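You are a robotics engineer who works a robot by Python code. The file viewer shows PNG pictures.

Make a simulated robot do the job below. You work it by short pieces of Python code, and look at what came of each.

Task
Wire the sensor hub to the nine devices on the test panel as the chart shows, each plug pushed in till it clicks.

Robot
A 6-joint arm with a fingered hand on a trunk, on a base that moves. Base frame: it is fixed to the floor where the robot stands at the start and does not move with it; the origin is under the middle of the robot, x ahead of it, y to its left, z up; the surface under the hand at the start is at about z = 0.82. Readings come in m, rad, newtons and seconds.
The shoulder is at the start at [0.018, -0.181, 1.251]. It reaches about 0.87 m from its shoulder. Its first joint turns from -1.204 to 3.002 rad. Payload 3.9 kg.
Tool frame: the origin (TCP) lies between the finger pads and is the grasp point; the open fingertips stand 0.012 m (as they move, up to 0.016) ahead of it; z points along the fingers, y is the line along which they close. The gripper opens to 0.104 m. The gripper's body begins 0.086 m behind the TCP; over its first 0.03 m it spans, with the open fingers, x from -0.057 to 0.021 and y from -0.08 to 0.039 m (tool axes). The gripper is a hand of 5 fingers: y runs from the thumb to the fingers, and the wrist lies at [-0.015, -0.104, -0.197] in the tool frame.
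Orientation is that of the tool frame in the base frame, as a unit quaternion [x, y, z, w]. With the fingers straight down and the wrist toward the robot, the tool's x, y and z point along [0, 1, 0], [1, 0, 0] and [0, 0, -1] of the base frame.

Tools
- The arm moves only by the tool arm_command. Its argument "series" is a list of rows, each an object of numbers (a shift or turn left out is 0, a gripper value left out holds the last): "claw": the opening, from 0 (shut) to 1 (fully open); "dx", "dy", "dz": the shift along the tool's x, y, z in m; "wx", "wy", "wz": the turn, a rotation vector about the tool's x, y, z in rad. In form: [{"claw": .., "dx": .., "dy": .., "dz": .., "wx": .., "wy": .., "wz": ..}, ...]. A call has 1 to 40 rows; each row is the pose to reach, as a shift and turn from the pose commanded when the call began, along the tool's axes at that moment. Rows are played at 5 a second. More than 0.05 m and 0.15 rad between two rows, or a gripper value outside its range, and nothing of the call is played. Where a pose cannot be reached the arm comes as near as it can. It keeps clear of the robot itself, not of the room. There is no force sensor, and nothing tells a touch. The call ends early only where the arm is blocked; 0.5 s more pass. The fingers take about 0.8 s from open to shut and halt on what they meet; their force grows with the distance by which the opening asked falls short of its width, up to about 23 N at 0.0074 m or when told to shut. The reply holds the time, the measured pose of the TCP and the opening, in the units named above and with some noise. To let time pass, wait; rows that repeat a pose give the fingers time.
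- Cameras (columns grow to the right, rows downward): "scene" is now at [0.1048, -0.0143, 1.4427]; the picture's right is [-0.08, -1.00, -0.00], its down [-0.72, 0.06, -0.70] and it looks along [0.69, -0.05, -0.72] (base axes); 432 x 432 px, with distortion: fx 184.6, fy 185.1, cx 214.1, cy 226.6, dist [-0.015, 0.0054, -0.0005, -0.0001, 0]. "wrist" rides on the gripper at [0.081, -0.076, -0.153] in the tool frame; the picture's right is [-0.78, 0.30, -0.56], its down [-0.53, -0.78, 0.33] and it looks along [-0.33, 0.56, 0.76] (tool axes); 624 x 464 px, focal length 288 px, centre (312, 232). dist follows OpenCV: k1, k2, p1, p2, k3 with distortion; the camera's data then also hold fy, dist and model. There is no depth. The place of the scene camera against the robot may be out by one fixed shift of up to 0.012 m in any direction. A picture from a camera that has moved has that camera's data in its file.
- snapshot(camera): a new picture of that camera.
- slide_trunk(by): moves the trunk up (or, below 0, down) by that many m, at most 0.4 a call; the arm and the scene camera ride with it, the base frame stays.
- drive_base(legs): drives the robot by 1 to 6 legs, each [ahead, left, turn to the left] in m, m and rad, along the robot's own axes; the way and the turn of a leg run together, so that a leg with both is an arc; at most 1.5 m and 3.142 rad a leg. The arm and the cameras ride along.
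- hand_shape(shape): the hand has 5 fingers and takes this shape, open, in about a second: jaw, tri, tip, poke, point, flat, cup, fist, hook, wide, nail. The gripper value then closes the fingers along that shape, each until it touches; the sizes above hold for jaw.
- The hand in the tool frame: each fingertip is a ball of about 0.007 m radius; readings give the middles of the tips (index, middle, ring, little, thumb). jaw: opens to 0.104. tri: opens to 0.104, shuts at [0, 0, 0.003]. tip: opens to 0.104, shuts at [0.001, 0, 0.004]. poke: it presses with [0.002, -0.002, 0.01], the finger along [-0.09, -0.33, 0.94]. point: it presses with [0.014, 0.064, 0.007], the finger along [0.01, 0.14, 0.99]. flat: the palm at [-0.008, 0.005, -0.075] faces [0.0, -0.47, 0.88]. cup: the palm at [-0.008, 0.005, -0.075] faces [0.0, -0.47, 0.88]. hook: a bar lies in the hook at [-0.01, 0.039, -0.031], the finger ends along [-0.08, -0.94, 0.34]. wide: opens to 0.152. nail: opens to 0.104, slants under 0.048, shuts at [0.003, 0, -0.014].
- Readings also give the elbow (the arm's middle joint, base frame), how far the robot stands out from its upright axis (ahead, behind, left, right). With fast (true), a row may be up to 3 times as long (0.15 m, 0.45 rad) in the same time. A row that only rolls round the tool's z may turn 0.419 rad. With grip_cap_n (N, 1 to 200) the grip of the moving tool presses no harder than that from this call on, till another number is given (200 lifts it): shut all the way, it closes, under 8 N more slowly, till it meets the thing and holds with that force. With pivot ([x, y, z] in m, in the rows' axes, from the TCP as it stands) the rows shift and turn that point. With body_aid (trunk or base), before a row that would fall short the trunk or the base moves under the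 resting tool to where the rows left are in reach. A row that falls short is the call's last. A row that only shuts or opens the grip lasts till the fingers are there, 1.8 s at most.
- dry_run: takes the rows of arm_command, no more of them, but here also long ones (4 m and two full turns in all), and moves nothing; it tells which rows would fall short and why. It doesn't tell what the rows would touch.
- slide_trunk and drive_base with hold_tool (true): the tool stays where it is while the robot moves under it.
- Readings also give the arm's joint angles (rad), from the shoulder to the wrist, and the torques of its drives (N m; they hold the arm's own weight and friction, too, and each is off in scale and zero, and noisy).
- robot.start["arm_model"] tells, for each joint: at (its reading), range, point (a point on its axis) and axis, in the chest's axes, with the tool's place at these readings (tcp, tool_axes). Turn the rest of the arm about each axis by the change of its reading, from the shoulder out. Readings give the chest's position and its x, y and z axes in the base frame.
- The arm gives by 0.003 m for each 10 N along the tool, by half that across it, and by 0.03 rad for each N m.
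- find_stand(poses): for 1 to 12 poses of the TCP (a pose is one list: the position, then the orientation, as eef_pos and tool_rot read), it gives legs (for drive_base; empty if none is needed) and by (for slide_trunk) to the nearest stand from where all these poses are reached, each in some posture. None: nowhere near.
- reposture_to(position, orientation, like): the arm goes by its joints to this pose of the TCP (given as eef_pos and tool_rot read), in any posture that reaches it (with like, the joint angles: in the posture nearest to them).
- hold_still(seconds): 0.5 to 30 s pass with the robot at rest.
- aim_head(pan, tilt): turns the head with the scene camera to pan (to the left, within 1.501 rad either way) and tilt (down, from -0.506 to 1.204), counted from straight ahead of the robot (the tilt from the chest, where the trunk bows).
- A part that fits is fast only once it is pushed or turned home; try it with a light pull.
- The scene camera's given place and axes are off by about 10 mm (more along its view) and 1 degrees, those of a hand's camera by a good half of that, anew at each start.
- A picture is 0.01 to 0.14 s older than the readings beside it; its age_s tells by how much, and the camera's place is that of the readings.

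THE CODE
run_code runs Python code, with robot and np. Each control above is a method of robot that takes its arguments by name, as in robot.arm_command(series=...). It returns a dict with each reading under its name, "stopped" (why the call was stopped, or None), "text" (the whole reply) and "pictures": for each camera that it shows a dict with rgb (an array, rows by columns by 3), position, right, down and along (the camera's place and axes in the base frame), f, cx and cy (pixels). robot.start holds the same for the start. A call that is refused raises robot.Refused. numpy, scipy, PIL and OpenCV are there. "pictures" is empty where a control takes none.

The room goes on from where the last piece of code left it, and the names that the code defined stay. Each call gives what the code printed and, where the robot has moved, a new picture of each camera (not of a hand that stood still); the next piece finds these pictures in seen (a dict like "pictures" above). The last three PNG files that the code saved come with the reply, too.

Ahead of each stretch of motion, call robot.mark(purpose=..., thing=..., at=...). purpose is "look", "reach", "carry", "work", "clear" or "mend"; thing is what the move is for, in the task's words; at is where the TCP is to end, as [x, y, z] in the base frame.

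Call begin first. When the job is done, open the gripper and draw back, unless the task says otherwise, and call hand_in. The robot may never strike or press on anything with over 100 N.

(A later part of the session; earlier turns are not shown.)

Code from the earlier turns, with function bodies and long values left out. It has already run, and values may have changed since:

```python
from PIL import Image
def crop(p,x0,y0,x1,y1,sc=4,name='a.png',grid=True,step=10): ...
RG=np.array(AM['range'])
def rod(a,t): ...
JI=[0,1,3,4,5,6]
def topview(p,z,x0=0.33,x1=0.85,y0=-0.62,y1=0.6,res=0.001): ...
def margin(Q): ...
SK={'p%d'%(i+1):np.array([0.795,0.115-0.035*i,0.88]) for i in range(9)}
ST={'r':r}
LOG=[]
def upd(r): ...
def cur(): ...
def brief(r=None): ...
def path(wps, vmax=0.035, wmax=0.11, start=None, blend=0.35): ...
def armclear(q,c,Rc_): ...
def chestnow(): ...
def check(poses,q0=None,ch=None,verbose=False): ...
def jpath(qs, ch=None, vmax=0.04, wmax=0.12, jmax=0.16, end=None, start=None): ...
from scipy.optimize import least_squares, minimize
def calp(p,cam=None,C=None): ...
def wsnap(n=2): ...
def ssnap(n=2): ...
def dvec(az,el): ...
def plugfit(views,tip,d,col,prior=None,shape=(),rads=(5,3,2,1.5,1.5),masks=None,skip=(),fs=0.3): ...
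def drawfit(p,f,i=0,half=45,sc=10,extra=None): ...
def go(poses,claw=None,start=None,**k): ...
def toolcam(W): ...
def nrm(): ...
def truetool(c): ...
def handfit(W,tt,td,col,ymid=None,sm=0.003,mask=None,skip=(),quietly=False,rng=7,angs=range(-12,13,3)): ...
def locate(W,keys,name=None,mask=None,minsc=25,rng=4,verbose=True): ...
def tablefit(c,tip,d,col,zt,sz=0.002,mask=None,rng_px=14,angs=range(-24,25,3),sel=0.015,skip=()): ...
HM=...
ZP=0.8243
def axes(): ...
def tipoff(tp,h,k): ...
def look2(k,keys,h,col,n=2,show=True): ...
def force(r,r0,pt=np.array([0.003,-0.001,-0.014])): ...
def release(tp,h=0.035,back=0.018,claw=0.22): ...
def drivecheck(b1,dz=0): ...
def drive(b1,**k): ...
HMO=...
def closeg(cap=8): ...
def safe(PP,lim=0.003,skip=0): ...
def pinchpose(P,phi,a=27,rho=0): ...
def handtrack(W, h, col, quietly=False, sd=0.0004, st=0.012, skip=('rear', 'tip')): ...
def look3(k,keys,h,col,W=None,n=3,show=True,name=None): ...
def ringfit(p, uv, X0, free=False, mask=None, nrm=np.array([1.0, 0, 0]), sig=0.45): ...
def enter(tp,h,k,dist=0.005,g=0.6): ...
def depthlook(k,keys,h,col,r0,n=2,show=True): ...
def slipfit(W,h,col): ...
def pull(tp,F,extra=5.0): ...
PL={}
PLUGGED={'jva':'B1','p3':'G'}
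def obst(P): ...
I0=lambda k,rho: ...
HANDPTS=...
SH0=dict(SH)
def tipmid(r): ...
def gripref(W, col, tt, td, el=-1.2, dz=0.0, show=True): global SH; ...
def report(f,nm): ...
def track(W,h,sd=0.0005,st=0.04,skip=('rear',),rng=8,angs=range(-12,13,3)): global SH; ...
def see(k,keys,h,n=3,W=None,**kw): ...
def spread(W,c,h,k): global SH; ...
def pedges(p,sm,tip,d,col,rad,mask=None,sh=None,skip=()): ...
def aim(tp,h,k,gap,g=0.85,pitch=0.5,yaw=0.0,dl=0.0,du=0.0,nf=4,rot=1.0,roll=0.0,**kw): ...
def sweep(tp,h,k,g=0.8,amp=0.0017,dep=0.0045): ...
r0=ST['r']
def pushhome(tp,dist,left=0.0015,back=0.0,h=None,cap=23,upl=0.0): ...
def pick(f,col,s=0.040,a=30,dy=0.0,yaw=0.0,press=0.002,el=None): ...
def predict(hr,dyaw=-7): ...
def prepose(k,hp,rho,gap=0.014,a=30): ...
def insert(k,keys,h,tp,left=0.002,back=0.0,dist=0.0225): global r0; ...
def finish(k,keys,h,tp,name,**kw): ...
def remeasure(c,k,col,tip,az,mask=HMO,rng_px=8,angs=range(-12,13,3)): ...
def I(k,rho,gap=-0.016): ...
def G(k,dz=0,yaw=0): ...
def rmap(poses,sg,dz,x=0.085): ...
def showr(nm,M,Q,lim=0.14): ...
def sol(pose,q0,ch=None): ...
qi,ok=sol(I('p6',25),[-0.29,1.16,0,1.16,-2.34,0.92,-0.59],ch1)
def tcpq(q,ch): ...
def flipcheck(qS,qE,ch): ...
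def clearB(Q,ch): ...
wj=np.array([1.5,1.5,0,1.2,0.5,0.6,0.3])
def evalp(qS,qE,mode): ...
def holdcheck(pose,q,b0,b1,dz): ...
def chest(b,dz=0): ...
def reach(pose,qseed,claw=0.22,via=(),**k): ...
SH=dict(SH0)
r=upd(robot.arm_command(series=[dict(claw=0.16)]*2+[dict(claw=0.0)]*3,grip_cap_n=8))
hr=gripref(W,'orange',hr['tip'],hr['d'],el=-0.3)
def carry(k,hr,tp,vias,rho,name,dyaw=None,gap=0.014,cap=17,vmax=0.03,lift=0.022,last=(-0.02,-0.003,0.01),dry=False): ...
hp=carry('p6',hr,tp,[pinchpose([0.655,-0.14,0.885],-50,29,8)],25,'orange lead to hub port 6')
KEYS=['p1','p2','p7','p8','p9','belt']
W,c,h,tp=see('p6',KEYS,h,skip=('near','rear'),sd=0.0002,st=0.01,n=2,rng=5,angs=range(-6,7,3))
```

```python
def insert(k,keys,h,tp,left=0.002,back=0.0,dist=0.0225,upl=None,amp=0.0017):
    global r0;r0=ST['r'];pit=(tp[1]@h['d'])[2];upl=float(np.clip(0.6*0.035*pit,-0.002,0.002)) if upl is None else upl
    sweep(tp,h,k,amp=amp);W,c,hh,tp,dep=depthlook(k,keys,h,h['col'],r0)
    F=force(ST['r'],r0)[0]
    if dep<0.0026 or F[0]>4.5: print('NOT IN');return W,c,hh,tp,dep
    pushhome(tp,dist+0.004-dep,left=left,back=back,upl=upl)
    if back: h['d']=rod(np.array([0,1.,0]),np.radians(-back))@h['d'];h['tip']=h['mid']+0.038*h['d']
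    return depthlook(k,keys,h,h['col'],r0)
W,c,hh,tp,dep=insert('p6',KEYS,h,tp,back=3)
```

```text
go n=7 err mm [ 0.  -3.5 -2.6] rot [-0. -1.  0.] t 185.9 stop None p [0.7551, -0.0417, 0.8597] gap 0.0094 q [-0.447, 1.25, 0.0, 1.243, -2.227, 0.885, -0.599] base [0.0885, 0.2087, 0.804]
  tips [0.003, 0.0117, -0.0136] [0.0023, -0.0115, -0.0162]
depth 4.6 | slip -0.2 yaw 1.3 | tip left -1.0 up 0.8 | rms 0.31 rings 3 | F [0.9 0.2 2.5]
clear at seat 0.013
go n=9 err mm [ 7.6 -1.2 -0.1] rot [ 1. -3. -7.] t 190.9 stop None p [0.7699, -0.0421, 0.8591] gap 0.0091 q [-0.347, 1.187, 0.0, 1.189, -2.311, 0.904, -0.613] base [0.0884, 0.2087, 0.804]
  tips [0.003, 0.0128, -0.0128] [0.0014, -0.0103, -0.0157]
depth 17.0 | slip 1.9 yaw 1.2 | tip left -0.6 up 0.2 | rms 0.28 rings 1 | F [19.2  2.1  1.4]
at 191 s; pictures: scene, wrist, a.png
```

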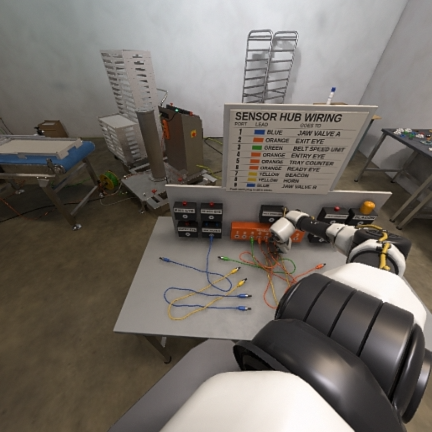

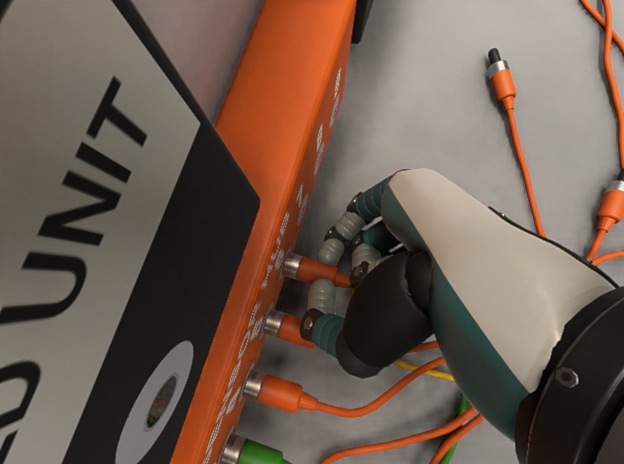

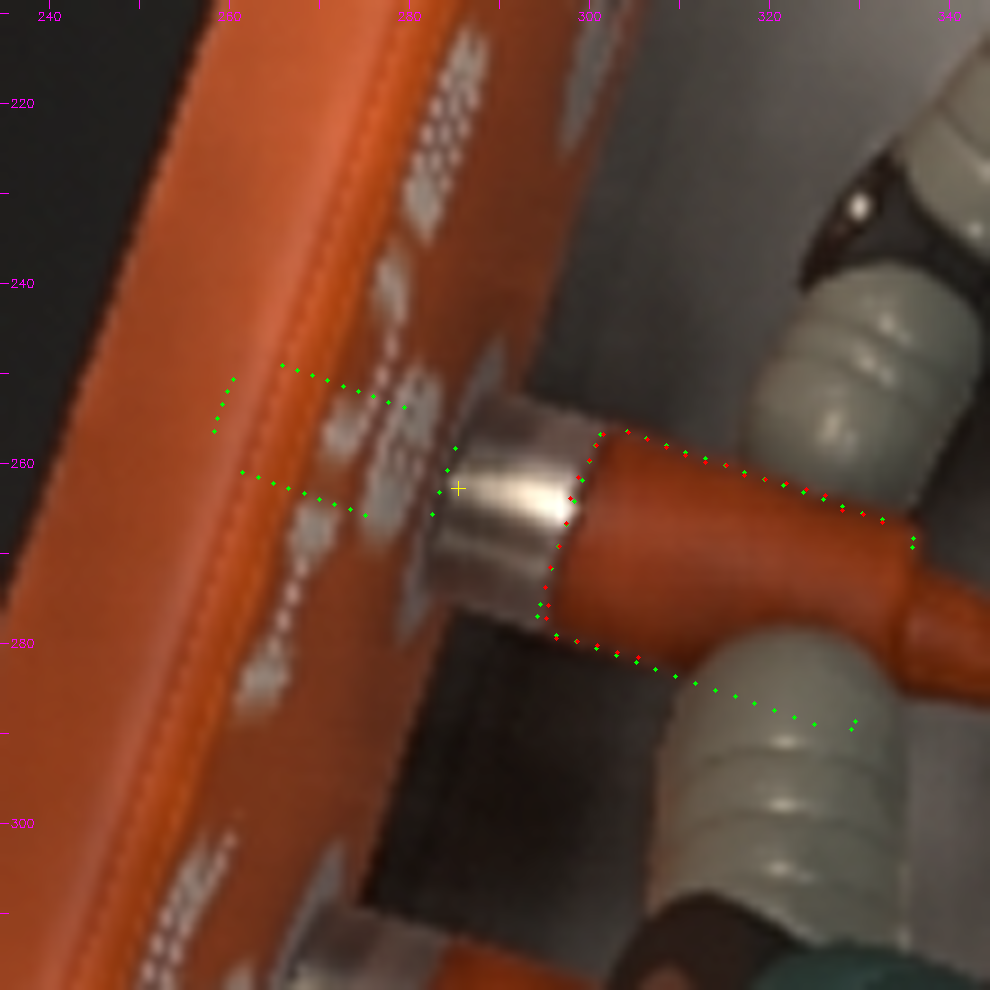

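```python
def relposes(tp,h=0.035,back=0.018):
    n,e1,up=axes();p0,R0=tp;u=R0@np.array([np.sin(0.47),0,-np.cos(0.47)])
    return [(p0+0.003*n,R0),(p0+0.003*n,R0),(p0+0.002*n+0.008*u,R0),(p0-back*0.4*n+0.6*h*u,R0),(p0-back*n+h*u,R0)]
ck=check(relposes((tp[0]-0.006*nrm(),tp[1]),0.03,0.012));print(ck);assert ck['ok'] and ck['q'][1]<1.45
W,c,tp=finish('p6',KEYS,h,tp,'OC',**{}) if False else (None,None,tp)
def finish(k,keys,h,tp,name,rise=0.035,back=0.018):
    pull(tp,force(ST['r'],r0)[0]);W,c,hh,tp,dep=depthlook(k,keys,h,h['col'],r0);F=force(ST['r'],r0)[0]
    if dep>0.0148 and F[0]<-2.5:
        release(tp,h=rise,back=back);PLUGGED[k]=name;print('HELD, released');W=wsnap(2);c=locate(W,[x for x in SK if x not in PLUGGED],mask=HMO);tp=truetool(c)
    else: print('CHECK')
    return W,c,tp
W,c,tp=finish('p6',KEYS,h,tp,'OC',0.03,0.012)
S=ssnap(3);Image.fromarray(topview(calp(S),0.822,0.34,0.82,-0.5,0.28,0.0006)).save('b.png')
```

```text
{'ok': True, 'marg': np.float64(0.47), 'step': np.float64(0.14), 'arm': np.float64(0.055), 'hand': np.float64(0.016), 'q': array([-0.61,  1.39,  0.  ,  1.28, -2.14,  0.77, -0.46])}
go n=3 err mm [-11.6  -4.7  -2. ] rot [-4. -1.  8.] t 191.8 stop None p [0.7678, -0.0412, 0.8594] gap 0.008 q [-0.415, 1.227, 0.0, 1.237, -2.299, 0.878, -0.546] base [0.0889, 0.2087, 0.805]
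depth 16.8 | slip -0.3 yaw 0.7 | tip left 0.0 up 1.7 | rms 0.39 rings 2 | F [-6.5  1.6  6.6]
go n=5 err mm [ 3.7 -3.8 -2.3] rot [ 1. -1. -1.] t 194.1 stop None p [0.7508, -0.0537, 0.8879] gap 0.0231 q [-0.752, 1.506, 0.0, 1.34, -2.103, 0.703, -0.314] base [0.0886, 0.2087, 0.804]
HELD, released
rings {'p7': 0.06, 'p8': 0.05, 'p9': 0.02, 'belt': 0.03, 'jvb': 0.06} e [0.1 0.7 1.6 0.2 4.6 1. ]
at 194 s; pictures: scene, wrist, a.png, b.png
```

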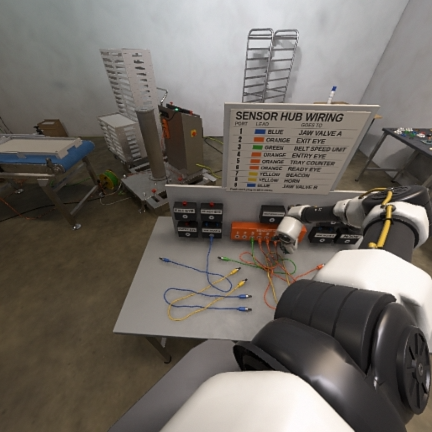

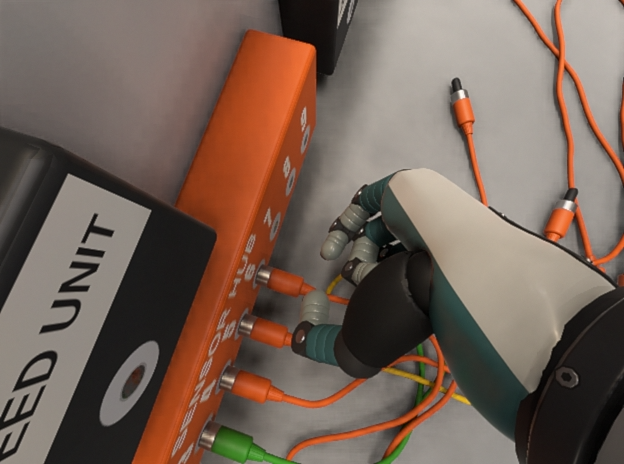

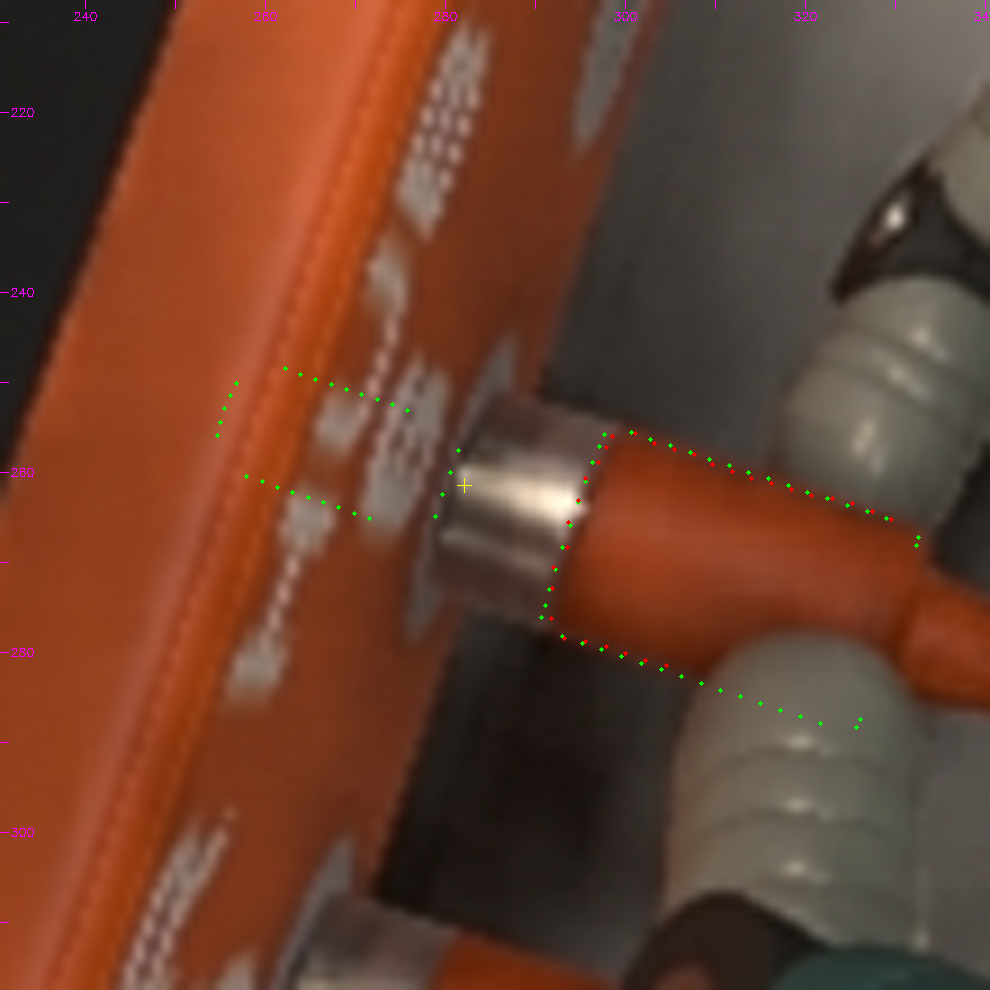

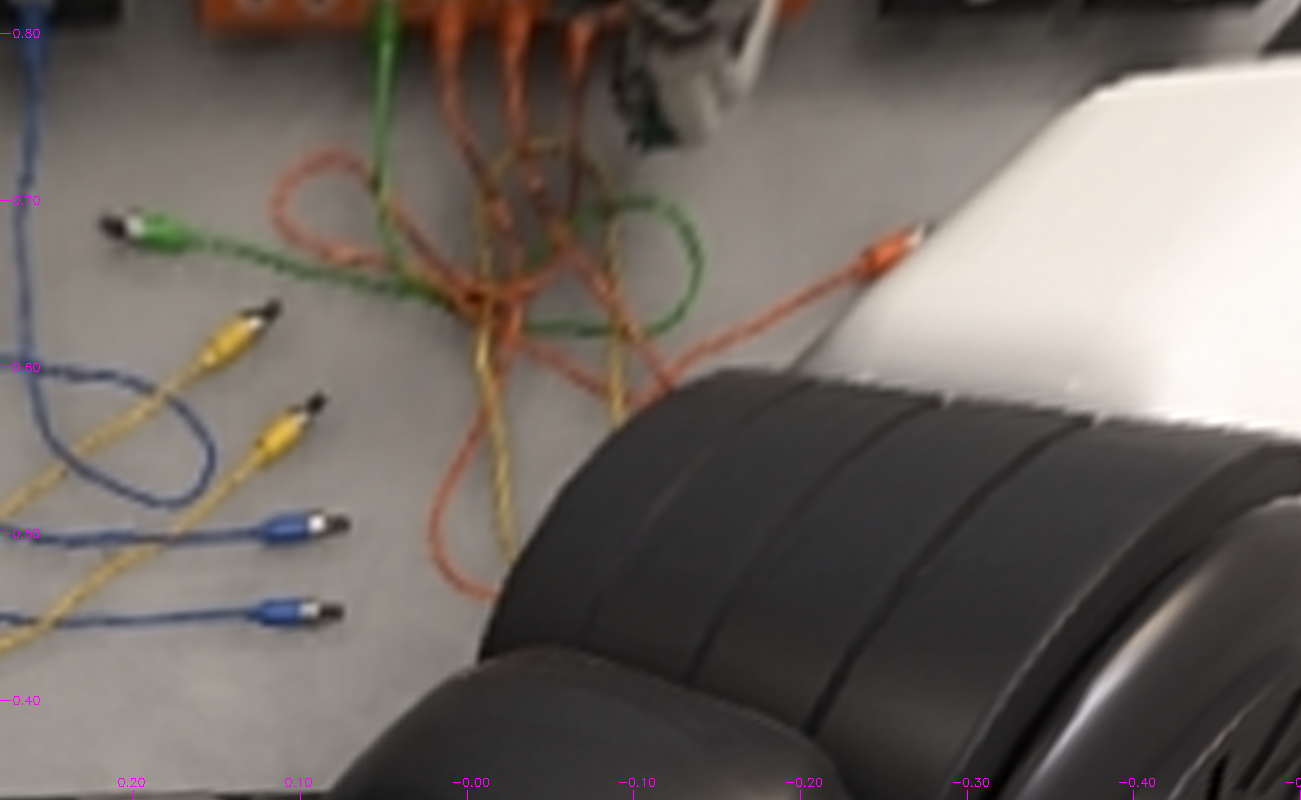

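```python
PL['Y2a']=(np.array([0.393,-0.047,ZP]),dvec(np.radians(190),0));PL['Y2b']=(np.array([0.389,-0.096,ZP]),dvec(np.radians(181),0))
def tryst(b,items):
    ch=chest(b,0.1);o=[]
    for p_,q_ in items:
        q,k=sol(p_,q_,ch);o.append('%s m%.2f q2 %.2f cl%.3f'%('ok' if k else 'NO',margin(q),q[1],armclear(q,*ch)[0]))
    print(np.round(b[:2],3),round(np.degrees(b[2])),' | '.join(o));return q
qY=[0,0.8,0,1.4,-1.8,1.6,2.1]
for y_ in(0.18,0.15,0.12,0.09):
    for k in('Y2a','Y2b'): q=tryst([0.088,y_,np.radians(45)],[(I('p7',25),qi),(I('p7',25,0.04),qi),(G(k,0.06),qY),(G(k),qY)])
print(q.round(2));drivecheck([0.088,0.13,np.radians(45)])
```

```text
[0.088 0.18 ] 45 ok m0.59 q2 1.17 cl0.061 | ok m0.47 q2 1.35 cl0.094 | NO m0.00 q2 1.39 cl0.155 | ok m0.47 q2 0.96 cl0.083
[0.088 0.18 ] 45 ok m0.59 q2 1.17 cl0.061 | ok m0.47 q2 1.35 cl0.094 | NO m0.12 q2 1.30 cl0.149 | ok m0.32 q2 0.98 cl0.088
[0.088 0.15 ] 45 ok m0.52 q2 1.13 cl0.059 | ok m0.55 q2 1.27 cl0.094 | ok m0.15 q2 1.26 cl0.143 | ok m0.52 q2 0.93 cl0.080
[0.088 0.15 ] 45 ok m0.52 q2 1.13 cl0.059 | ok m0.55 q2 1.27 cl0.094 | NO m0.00 q2 1.51 cl0.138 | ok m0.34 q2 0.98 cl0.085
[0.088 0.12 ] 45 ok m0.43 q2 1.07 cl0.057 | ok m0.46 q2 1.19 cl0.095 | ok m0.30 q2 1.17 cl0.137 | ok m0.58 q2 0.89 cl0.077
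[0.088 0.12 ] 45 ok m0.43 q2 1.07 cl0.057 | ok m0.46 q2 1.19 cl0.095 | NO m0.00 q2 1.41 cl0.158 | ok m0.38 q2 0.96 cl0.082
[0.088 0.09 ] 45 ok m0.34 q2 1.01 cl0.057 | ok m0.38 q2 1.11 cl0.096 | ok m0.43 q2 1.09 cl0.133 | ok m0.65 q2 0.85 cl0.075
[0.088 0.09 ] 45 ok m0.34 q2 1.01 cl0.057 | ok m0.38 q2 1.11 cl0.096 | NO m0.00 q2 1.38 cl0.152 | ok m0.43 q2 0.94 cl0.079
[-0.72  0.94  0.    1.26 -1.02  1.12  1.54]
drive clear [0.077 0.046] max base x 0.089 tcp ends [ 0.743 -0.143  0.891]
at 194 s; pictures: none, as the robot has not moved
```

```python
hov=G('Y2a',0.032)
robot.mark(purpose='reach',thing='first yellow lead',at=hov[0].tolist())
drive(np.array([0.088,0.11,np.radians(45.5)]))
qe,ok=sol(hov,qY);q=np.array(ST['r']['joint angles']);print(qe.round(2))
Q=np.linspace(q,qe,12);cl,P=clearB(Q,chestnow());print(np.c_[P,cl].round(3))
```

```text
drive clear [0.077 0.046] max base x 0.089 tcp ends [ 0.745 -0.157  0.891]
t 196.0 stop None p [0.7465, -0.1605, 0.8867] gap 0.0231 q [-0.752, 1.504, 0.0, 1.34, -2.101, 0.703, -0.316] base [0.0907, 0.105, 0.791]
[-0.67  1.    0.    1.41 -1.14  1.17  1.67]
[[ 0.743 -0.159  0.89   0.055]
 [ 0.721 -0.162  0.876  0.049]
 [ 0.696 -0.163  0.862  0.031]
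 [ 0.669 -0.162  0.848  0.017]
 [ 0.639 -0.158  0.836  0.007]
 [ 0.608 -0.151  0.826  0.001]
 [ 0.575 -0.14   0.819  0.   ]
 [ 0.542 -0.125  0.816  0.003]
 [ 0.51  -0.107  0.816  0.01 ]
 [ 0.479 -0.086  0.822  0.021]
 [ 0.452 -0.063  0.832  0.029]
 [ 0.428 -0.039  0.847  0.035]]
at 196 s; pictures: scene, wrist
```

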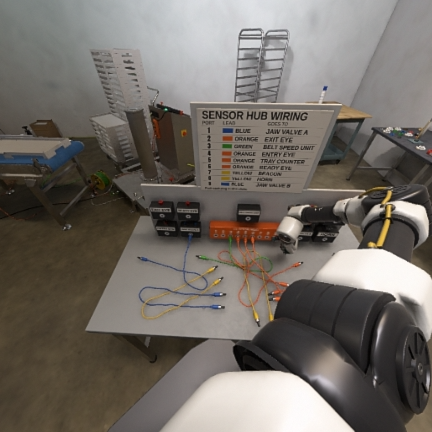

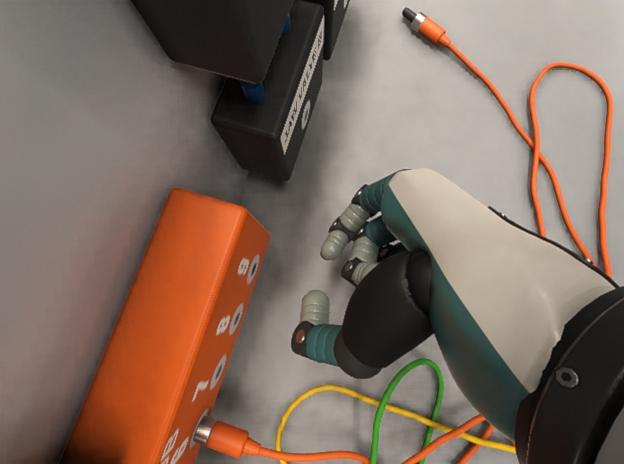

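```python
def plan(qa,qb,clear=0.055,ch=None,b=None,K=3,N=25,ramp=0.15,wc=2.0):
    ch=ch or chestnow();b=np.array(ST['r']['robot x, y, heading']) if b is None else b;t=np.linspace(0,1,N);Bs=np.array([np.sin((k+1)*np.pi*t) for k in range(K)]).T;L=np.outer(1-t,qa)+np.outer(t,qb)
    ca,cb=clearB(np.array([qa,qb]),ch)[0];need=np.minimum(clear,np.minimum(ca+(clear-ca)*np.minimum(1,t/ramp),cb+(clear-cb)*np.minimum(1,(1-t)/ramp))) 
    def mk(x):
        Q=L.copy();Q[:,JI]+=Bs@x.reshape(K,6);return Q
    q2m=max(1.38,qa[1],qb[1])
    def res(x):
        Q=mk(x);cl,P=clearB(Q,ch);mg=np.minimum(Q-RG[:,0],RG[:,1]-Q)[:,JI]
        return np.r_[(np.diff(Q,axis=0)*wj).ravel(),wc*np.diff(P,axis=0).ravel(),25*np.maximum(0,need-cl),3*np.maximum(0,0.15-mg).ravel(),3*np.maximum(0,Q[:,1]-q2m),3*np.maximum(0,0.4-np.abs(Q[:,5])),25*np.maximum(0,0.33-np.linalg.norm(P[:,:2]-b[:2],axis=1))]
    s=least_squares(res,np.zeros(6*K),max_nfev=40);Q=mk(s.x);cl,P=clearB(Q,ch);print('plan: short %.3f len %.2f z %.3f..%.3f'%((need-cl).max(),np.linalg.norm(np.diff(P,axis=0),axis=1).sum(),P[:,2].min(),P[:,2].max()));return Q
def reach(pose,qseed,claw=0.22,clear=0.055,dry=False,vmax=0.04,**k):
    q=np.array(ST['r']['joint angles']);qe,ok=sol(pose,qseed);assert ok
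    PP,Qs=jpath(plan(q,qe,clear)[::3],end=pose,vmax=vmax,wmax=0.135);ck=check(PP);print(len(PP),ck)
    if dry: return PP
    assert ck['ok'] and ck['marg']>0.06 and ck['arm']>0.015 and ck['hand']>0.012 and len(PP)<=40 and np.abs(ck['q']-qe).max()<0.1
    return go(PP,claw=claw,**k)
def hoverfit(k,col,keys=(),rng_px=14,angs=range(-15,16,3),half=70):
    global SH;SH=dict(SH0);W=wsnap(2);c=locate(W,[x for x in SK if x not in PLUGGED],mask=HMO)
    f=tablefit(c,*PL[k],col,ZP,0.0003,mask=HMO,rng_px=rng_px,angs=angs,skip=('rear',));Image.fromarray(drawfit(c,f,0,half,7)).save('a.png');return W,c,f
reach(hov,qY)
W,c,f=hoverfit('Y2a','yellow')
```

```text
plan: short 0.000 len 0.34 z 0.847..0.890
25 {'ok': True, 'marg': np.float64(0.45), 'step': np.float64(0.1), 'arm': np.float64(0.091), 'hand': np.float64(0.035), 'q': array([-0.67,  1.  ,  0.  ,  1.41, -1.14,  1.17,  1.67])}
go n=25 err mm [1.  0.7 0.5] rot [ 0. -0.  4.] t 202.3 stop None p [0.4274, -0.0394, 0.8462] gap 0.0231 q [-0.684, 1.004, 0.0, 1.424, -1.133, 1.157, 1.674] base [0.0907, 0.1051, 0.791]
NO RINGS
plug [ 0.3925 -0.0464  0.8243] z30 0.8244 [-165.6   -0.2] n 54 rms 0.27 sc 2318 | in tool mid [-13.4   0.2  17.4] [ 0.86  -0.073  0.504]
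at 202 s; pictures: scene, wrist, a.png
```

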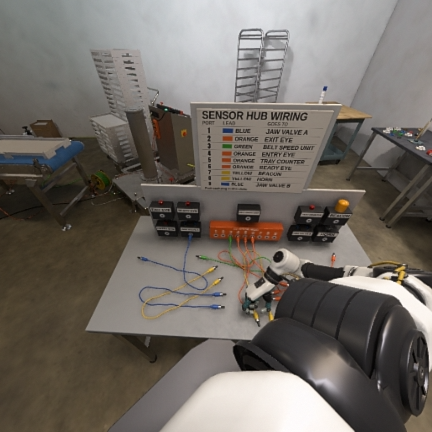

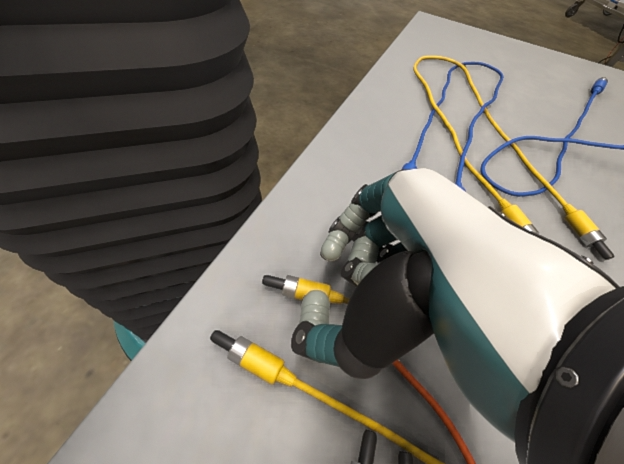

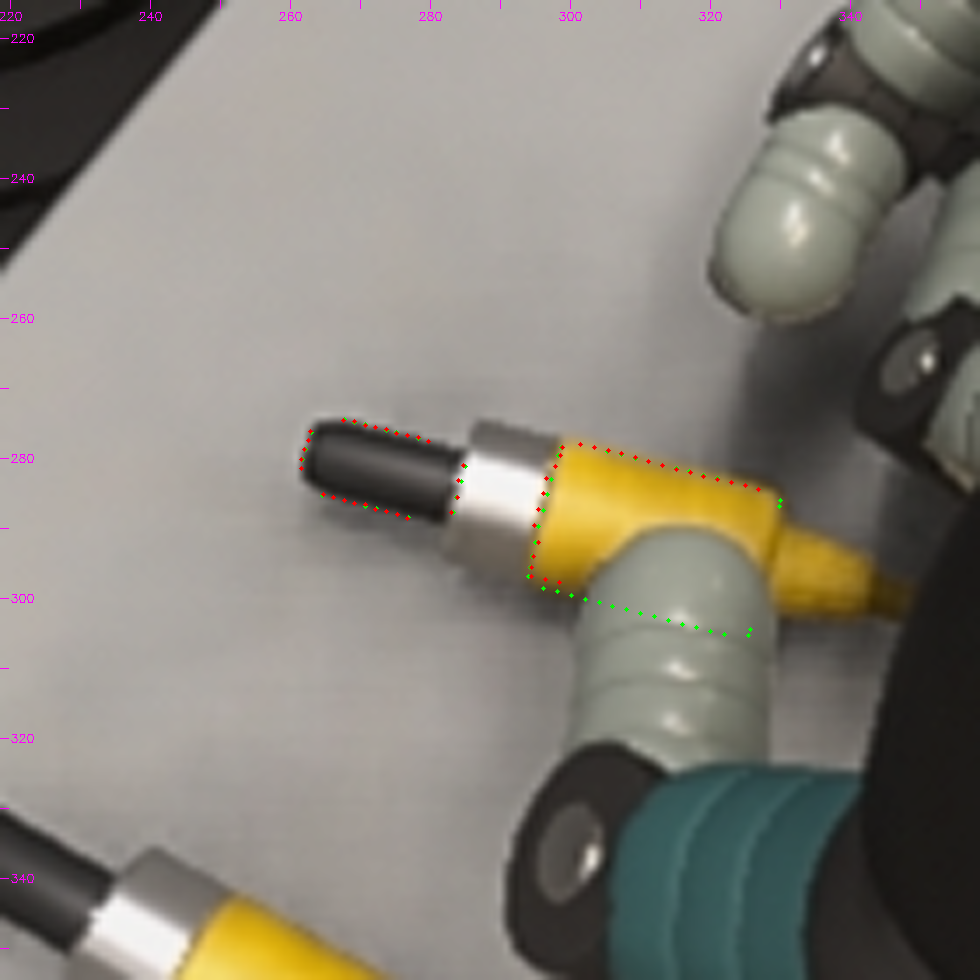

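```python
Wweave=W;crop(W,400,40,624,270,5,'b.png')
remeasure(c,'Y2b','yellow',(0.389,-0.096),181)
hr,tp=pick(f,'yellow',a=29,yaw=2)
```

```text
plug [ 0.3857 -0.0939  0.8238] z30 0.8230 [-178.3    1.5] n 68 rms 0.25 sc 2800 | in tool mid [ -0.9 -53.8  26.5] [0.868 0.146 0.475]
go n=6 err mm [-2.1  0.6 -1.7] rot [ 2.  2. -5.] t 203.5 stop None p [0.4294, -0.0362, 0.8144] gap 0.0232 q [-0.52, 0.873, 0.0, 1.297, -1.34, 1.304, 1.613] base [0.0907, 0.1051, 0.791]
  tips [0.0021, 0.0186, -0.0147] [0.0022, -0.0196, -0.0152] tq [-0.21, 10.76, -0.09, 2.25, 0.48, -0.37, 0.0]
  F [ 1.9  0.3 -4.4]
closed gap 0.0099 [0.0018, 0.0117, -0.0141] [0.0027, -0.0137, -0.0162]
in hand tip [37.9 -1.   8.5] mid [ 4.6 -2.2 -9.8] yaw 1.7 tilt 28.7 n 54 rms 0.25 sd 0.63
ref tip [37.8 -1.   8.9] s 42.8 axis-tips [-1.8 -0.3  3.3] yaw 0.5 tilt 29.0 n 56 rms 0.40 sd [0.12 0.19 0.34]
  shape {'s1': 16.46, 's2': 25.08, 'rb': 6.8, 'rp': 3.94}
at 205 s; pictures: scene, wrist, b.png, a.png
```

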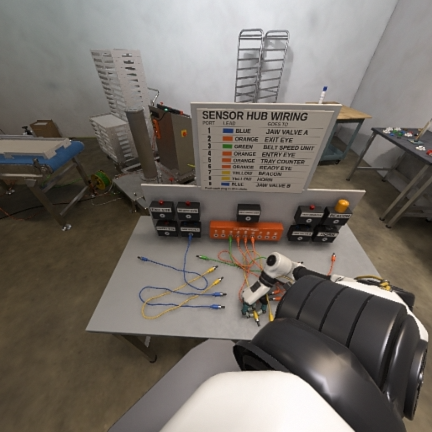

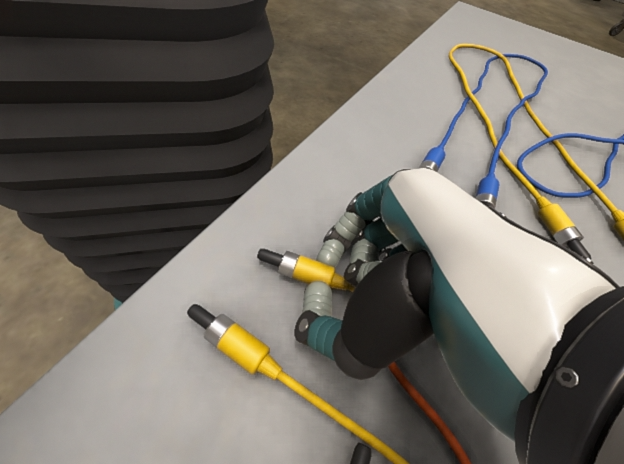

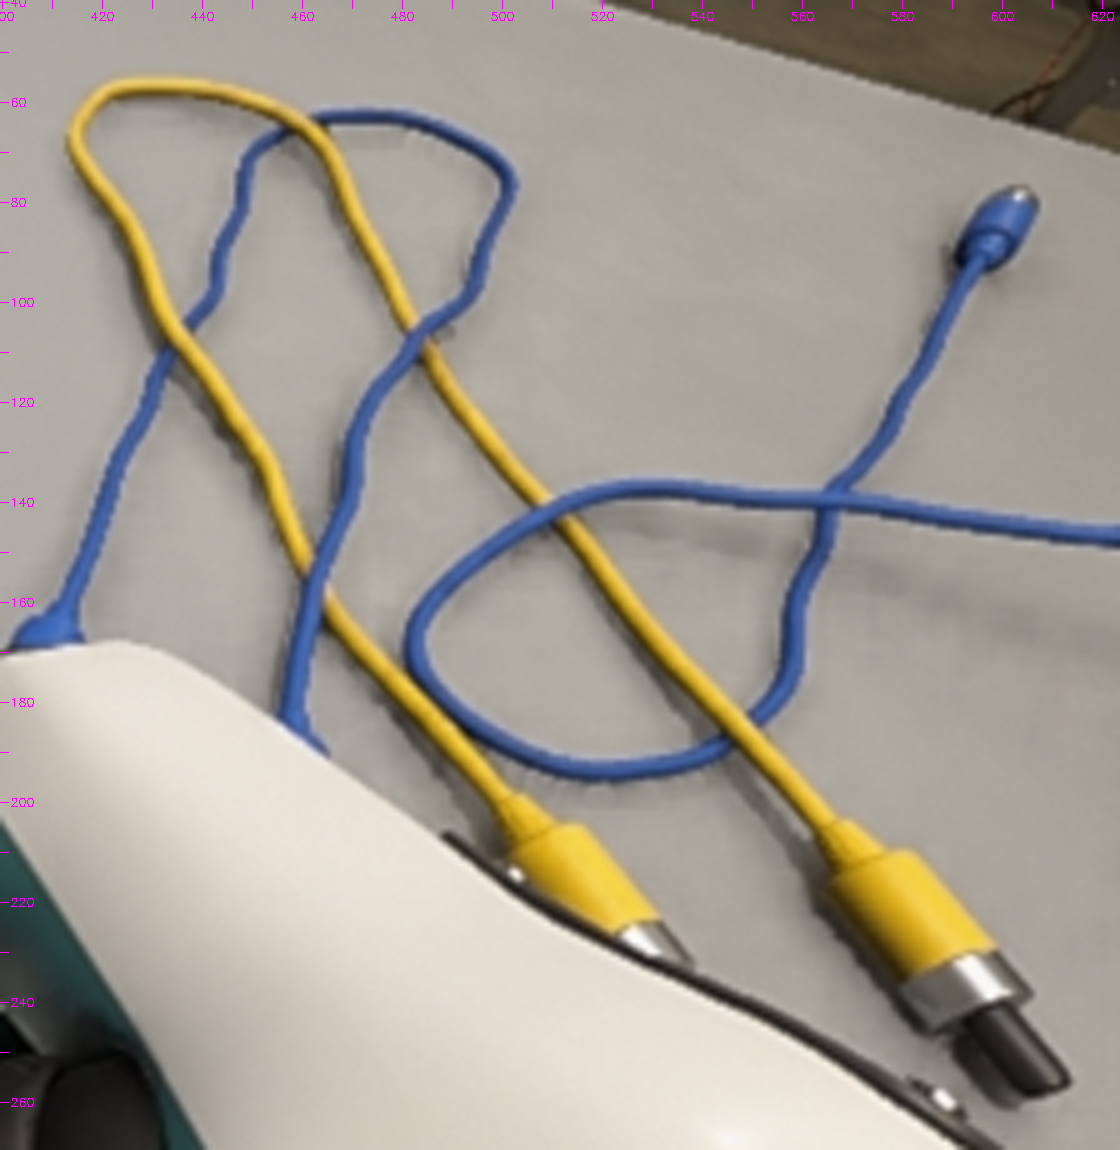

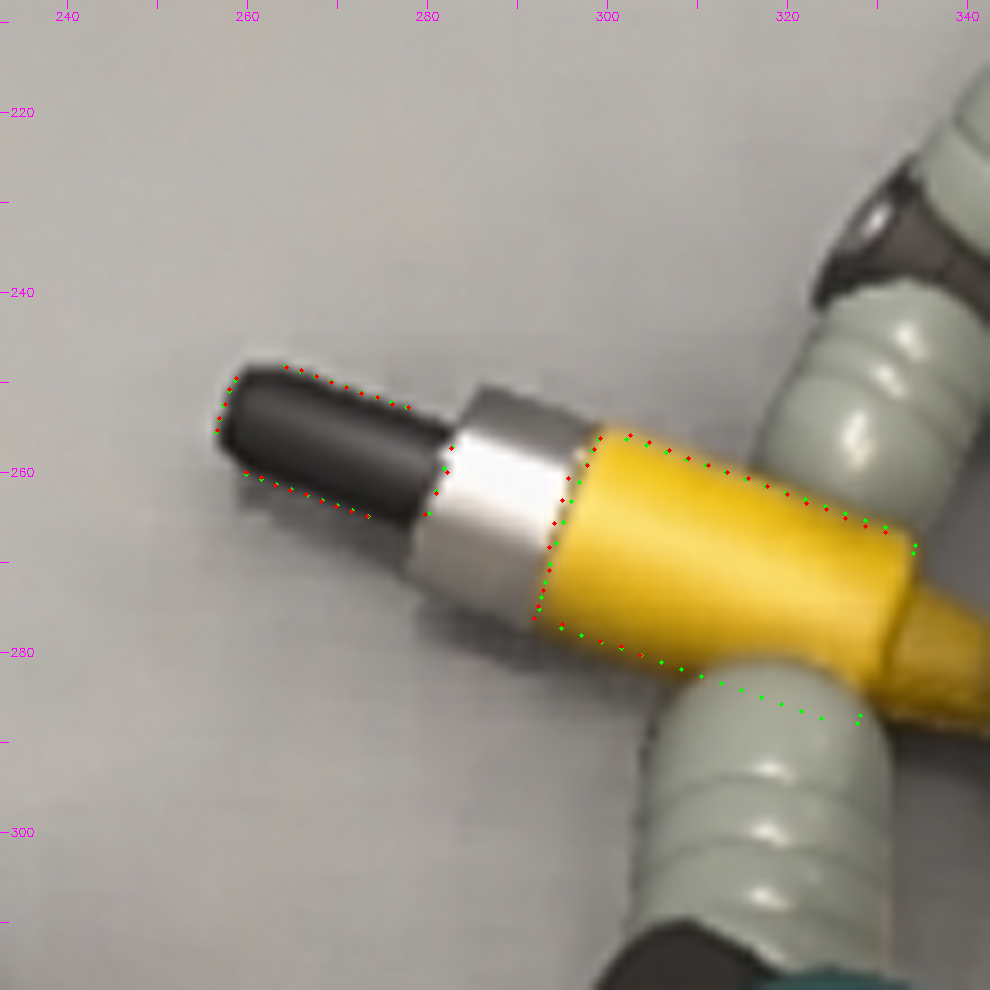

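```python
def gripref(W,col,tt,td,el=-1.2,dz=0.0,show=True):
    global SH;SH=dict(SH0);sk=('rear','near')
    h=handfit(W,tt,td,col,skip=sk,angs=range(-12,13,3));c=calp(W);tp=truetool(c);ct=toolcam(W)
    up=tp[1].T@np.array([0,0,1.]);z=ZP+0.0001+dz-tp[0][2]
    pri=lambda t,d:[((t-0.03*d)@up-z)/0.0002,(d@up-np.radians(el))/0.01]
    g=plugfit([ct],h['tip'],h['d'],col,prior=lambda t,d:np.array(pri(t,d))*5,rads=(2,1.5),masks=[HM],skip=sk)
    g=plugfit([ct],g['tip'],g['d'],col,prior=pri,shape=('s1','s2','rb','rp'),rads=(1.5,1.5),masks=[HM],skip=sk)
    g['cW']=ct;g['mid']=g['tip']-0.038*g['d'];g['fm']=tipmid(W['rd']);g['col']=col;report(g,'ref');print('  shape',{k:round(float(g['sh'][k])*1e3,2) for k in('s1','s2','rb','rp')})
    if show: Image.fromarray(drawfit(ct,g,0,55,9)).save('a.png')
    return g
W=wsnap(2);hr=gripref(W,'yellow',hr['tip'],hr['d'],el=-0.3);hr['sh']={k:0.3*hr['sh'][k]+0.7*SH0[k] for k in SH0}
def jcarry(k,hr,tp,qseed,rho,name,dyaw=None,gap=0.014,cap=17,clear=0.06,lift=0.025,last=(-0.018,0,0.006),dry=False,vmax=0.035):
    y0=np.degrees(np.arcsin(hr['d'][1]));hp=predict(hr,0.5*y0-3.5 if dyaw is None else dyaw);pre=prepose(k,hp,rho,gap)
    q=np.array(ST['r']['joint angles']);c0=tcpq(q,chestnow());qa=sol((c0[0]+[0,0,lift],c0[1]),q)[0] if lift else q
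    qe,ok=sol(pre,qseed);qb,ok2=sol((pre[0]+last,pre[1]),qe);assert ok and ok2
    HANDPTS.append((tuple(hp['tip']),0.004))
    try: Q=plan(qa,qb,clear)
    finally: HANDPTS.pop()
    PP,Qs=jpath(([q] if lift else [])+list(Q[::3])+[qe],end=pre,start=tp,vmax=vmax,wmax=0.13);ck=check(PP[1:]);print(len(PP),ck)
    if dry: return PP
    assert ck['ok'] and ck['marg']>0.06 and ck['arm']>0.015 and ck['hand']>0.004 and len(PP)<=40 and np.abs(ck['q']-qe).max()<0.1
    robot.mark(purpose='carry',thing=name,at=pre[0].tolist())
    r=go(PP,claw=0.0,start=tp,grip_cap_n=cap);print(r['fingertips'][0],r['fingertips'][4]);return hp
PP=jcarry('p7',hr,tp,qi,25,'',dry=True);print(np.array([p[0] for p in PP]).round(3)[::2].tolist())
hp=jcarry('p7',hr,tp,qi,25,'yellow lead to hub port 7')
KEYS=['p8','p9','belt','jvb']
W,c,h,tp=see('p7',KEYS,hp,skip=('near','rear'),sd=0.0008,st=0.06,n=1)
```

```text
in hand tip [38.  -1.2  8.1] mid [  4.8  -2.5 -10.4] yaw 2.0 tilt 29.2 n 52 rms 0.17 sd 0.66
ref tip [37.8 -0.8  8.9] s 42.7 axis-tips [-1.8 -1.3  3.4] yaw 2.0 tilt 29.0 n 52 rms 0.17 sd [0.12 0.18 0.34]
  shape {'s1': 16.52, 's2': 25.17, 'rb': 7.51, 'rp': 3.94}
plan: short 0.000 len 0.32 z 0.841..0.890
26 {'ok': True, 'marg': np.float64(0.39), 'step': np.float64(0.12), 'arm': np.float64(0.076), 'hand': np.float64(0.034), 'q': array([-0.28,  1.1 ,  0.  ,  1.37, -2.48,  1.08, -0.47])}
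[[0.426, -0.036, 0.83], [0.454, -0.038, 0.866], [0.483, -0.044, 0.882], [0.511, -0.05, 0.885], [0.54, -0.057, 0.885], [0.569, -0.064, 0.885], [0.598, -0.072, 0.886], [0.626, -0.08, 0.888], [0.652, -0.087, 0.888], [0.678, -0.091, 0.885], [0.696, -0.09, 0.878], [0.705, -0.086, 0.87], [0.729, -0.083, 0.86]]
plan: short 0.000 len 0.32 z 0.841..0.890
26 {'ok': True, 'marg': np.float64(0.39), 'step': np.float64(0.12), 'arm': np.float64(0.076), 'hand': np.float64(0.034), 'q': array([-0.28,  1.1 ,  0.  ,  1.37, -2.48,  1.08, -0.47])}
go n=26 err mm [-0.8  1.2  0.2] rot [4. 5. 5.] t 210.7 stop None p [0.7401, -0.0838, 0.8561] gap 0.0078 q [-0.284, 1.107, 0.0, 1.388, -2.487, 1.1, -0.459] base [0.0907, 0.1051, 0.791]
[0.0028, 0.0108, -0.0128] [0.0019, -0.0144, -0.0158]
track tip [37.1 -4.6 10.2] s 42.3 axis-tips [-2.3 -0.3  4.1] yaw -3.4 tilt 28.8 n 52 rms 0.24 sd [0.14 0.2  0.41]
rings {'p8': 0.15, 'p9': 0.07, 'p7': 0.07} e [-0.2  0.1  0.5  1.1  0.1 -1. ] sd z 0.3
tip vs p7: gap 11.5 left -1.6 up -3.4 | axis yaw 1.1 pitch 0.9
at 211 s; pictures: scene, wrist, a.png
```

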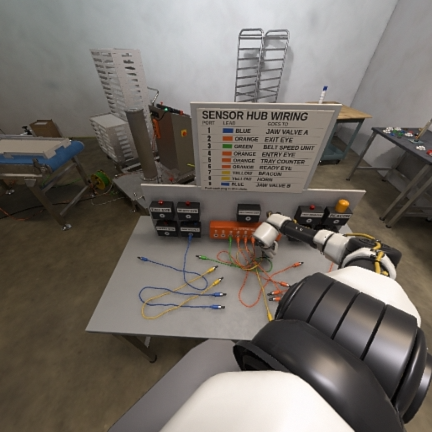

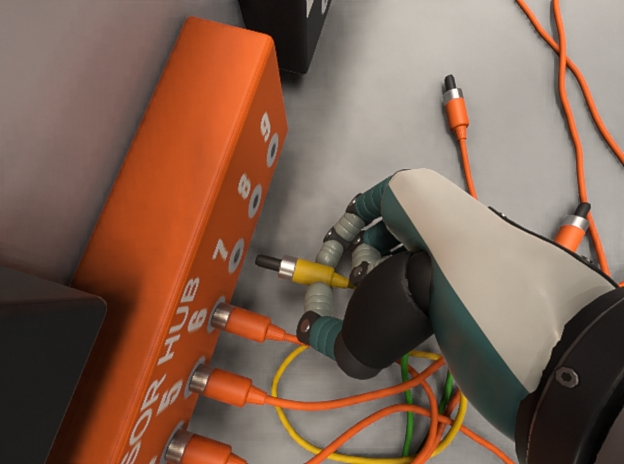

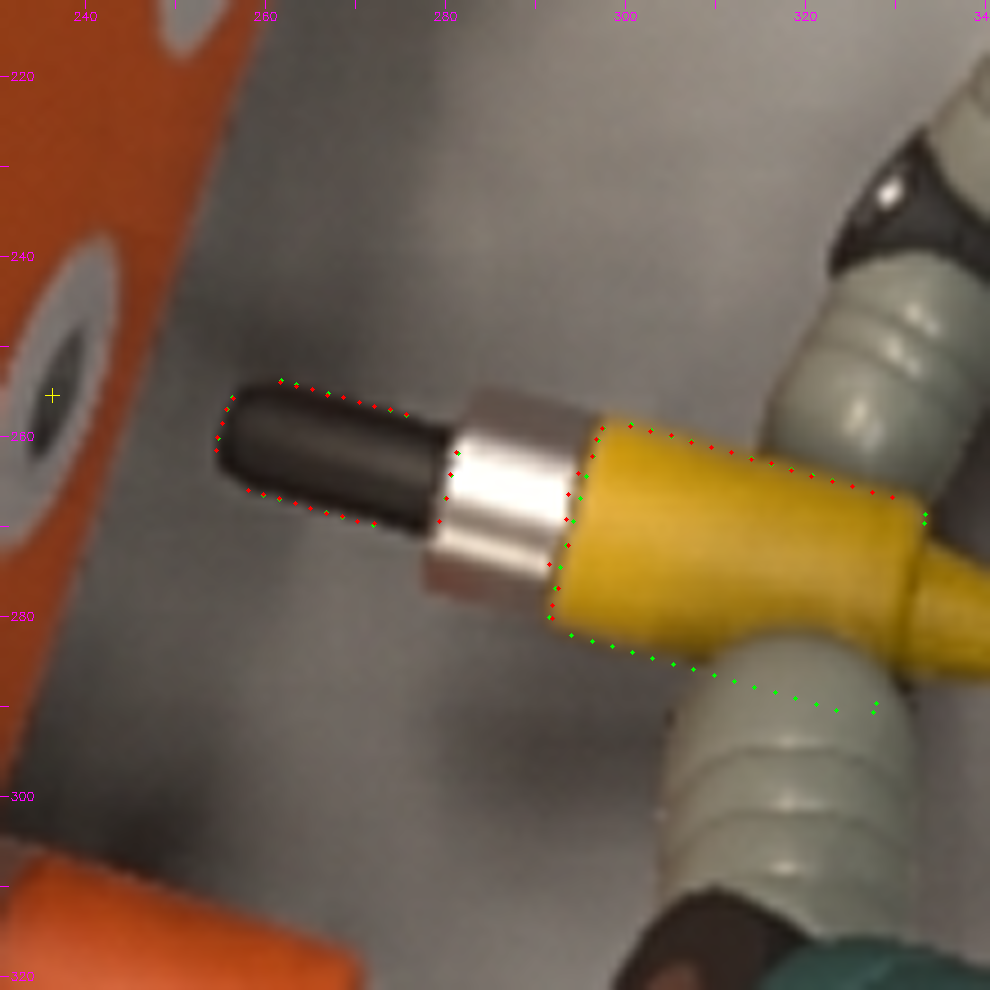

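```python
def seat(k,keys,h,name,back=0.0,left=0.002,pitch=1.0,amp=0.0017):
    W,c,h,tp=see(k,keys,h,skip=('near','rear'),sd=0.0008,st=0.06,n=2)
    robot.mark(purpose='work',thing=name,at=(tp[0]+(tipoff(tp,h,k)[0]+0.016)*nrm()).tolist())
    aim(tp,h,k,0.003,g=0.9,pitch=pitch,nf=3)
    W,c,h,tp=see(k,keys,h,skip=('near','rear'),sd=0.0002,st=0.01,n=2,rng=5,angs=range(-6,7,3));o=tipoff(tp,h,k);ck=check([(tp[0]+(o[0]+0.02)*nrm(),tp[1])]);print(ck)
    if abs(o[1])>0.0016 or abs(o[2])>0.002 or o[0]<0.0008 or h['rms']>0.4 or not ck['ok'] or ck['hand']<0.002 or ck['arm']<0.012: print('STOP before entry');return W,c,h,tp,None
    W,c,hh,tp,dep=insert(k,keys,h,tp,back=back,left=left,amp=amp);return W,c,h,tp,dep
W,c,h,tp,dep=seat('p7',KEYS,h,'yellow plug into hub port 7')
```

```text
track tip [37.  -4.5 10.5] s 42.4 axis-tips [-2.5  0.1  4.5] yaw -3.7 tilt 28.7 n 52 rms 0.30 sd [0.14 0.2  0.41]
rings {'p8': 0.09, 'p9': 0.04, 'p7': 0.05} e [ 0.   0.   0.6  0.7  0.1 -0.7] sd z 0.3
tip vs p7: gap 11.7 left -1.7 up -3.8 | axis yaw 1.2 pitch 1.1
min hand clear 0.034 seated 0.019
go n=4 err mm [-1.  -4.4 -1.4] rot [ 2.  1. -1.] t 213.7 stop None p [0.7503, -0.0786, 0.8584] gap 0.0077 q [-0.234, 1.087, 0.0, 1.358, -2.496, 1.127, -0.48] base [0.0907, 0.1051, 0.791]
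  tips [0.0028, 0.0108, -0.0128] [0.0019, -0.0144, -0.0158]
track tip [36.8 -4.3 10.7] s 42.4 axis-tips [-2.5  0.   4.5] yaw -3.4 tilt 29.0 n 52 rms 0.29 sd [0.12 0.13 0.24]
rings {'p8': 0.09, 'p9': 0.04, 'p7': 0.05} e [ 1.1 -0.3  0.9  0.6  0.7  0.2] sd z 0.3
tip vs p7: gap 2.2 left 0.2 up -1.4 | axis yaw -0.1 pitch 0.5
{'ok': True, 'marg': np.float64(0.35), 'step': np.float64(0.13), 'arm': np.float64(0.052), 'hand': np.float64(0.018), 'q': array([-0.13,  1.04,  0.  ,  1.23, -2.51,  1.11, -0.6 ])}
go n=7 err mm [-0.1 -3.5 -2.9] rot [-1. -1. -1.] t 215.5 stop None p [0.7569, -0.0791, 0.861] gap 0.0078 q [-0.209, 1.08, 0.0, 1.335, -2.496, 1.131, -0.504] base [0.0907, 0.1051, 0.791]
  tips [0.0028, 0.0108, -0.0128] [0.0019, -0.0144, -0.0158]
depth 3.8 | slip 0.2 yaw 0.3 | tip left -0.2 up 0.6 | rms 0.38 rings 2 | F [1.9 0.9 0.4]
clear at seat 0.018
go n=10 err mm [ 7.1 -1.4 -0.1] rot [ 3. -1. -8.] t 217.9 stop None p [0.772, -0.0789, 0.8588] gap 0.0083 q [-0.117, 1.033, 0.0, 1.244, -2.525, 1.14, -0.586] base [0.0906, 0.1051, 0.791]
  tips [0.0032, 0.011, -0.0142] [0.0002, -0.0119, -0.0157]
NO RINGS
depth 16.5 | slip 2.7 yaw 0.8 | tip left 1.7 up -1.0 | rms 0.20 rings 0 | F [17.8  1.7  3.1]
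at 218 s; pictures: scene, wrist, a.png
```

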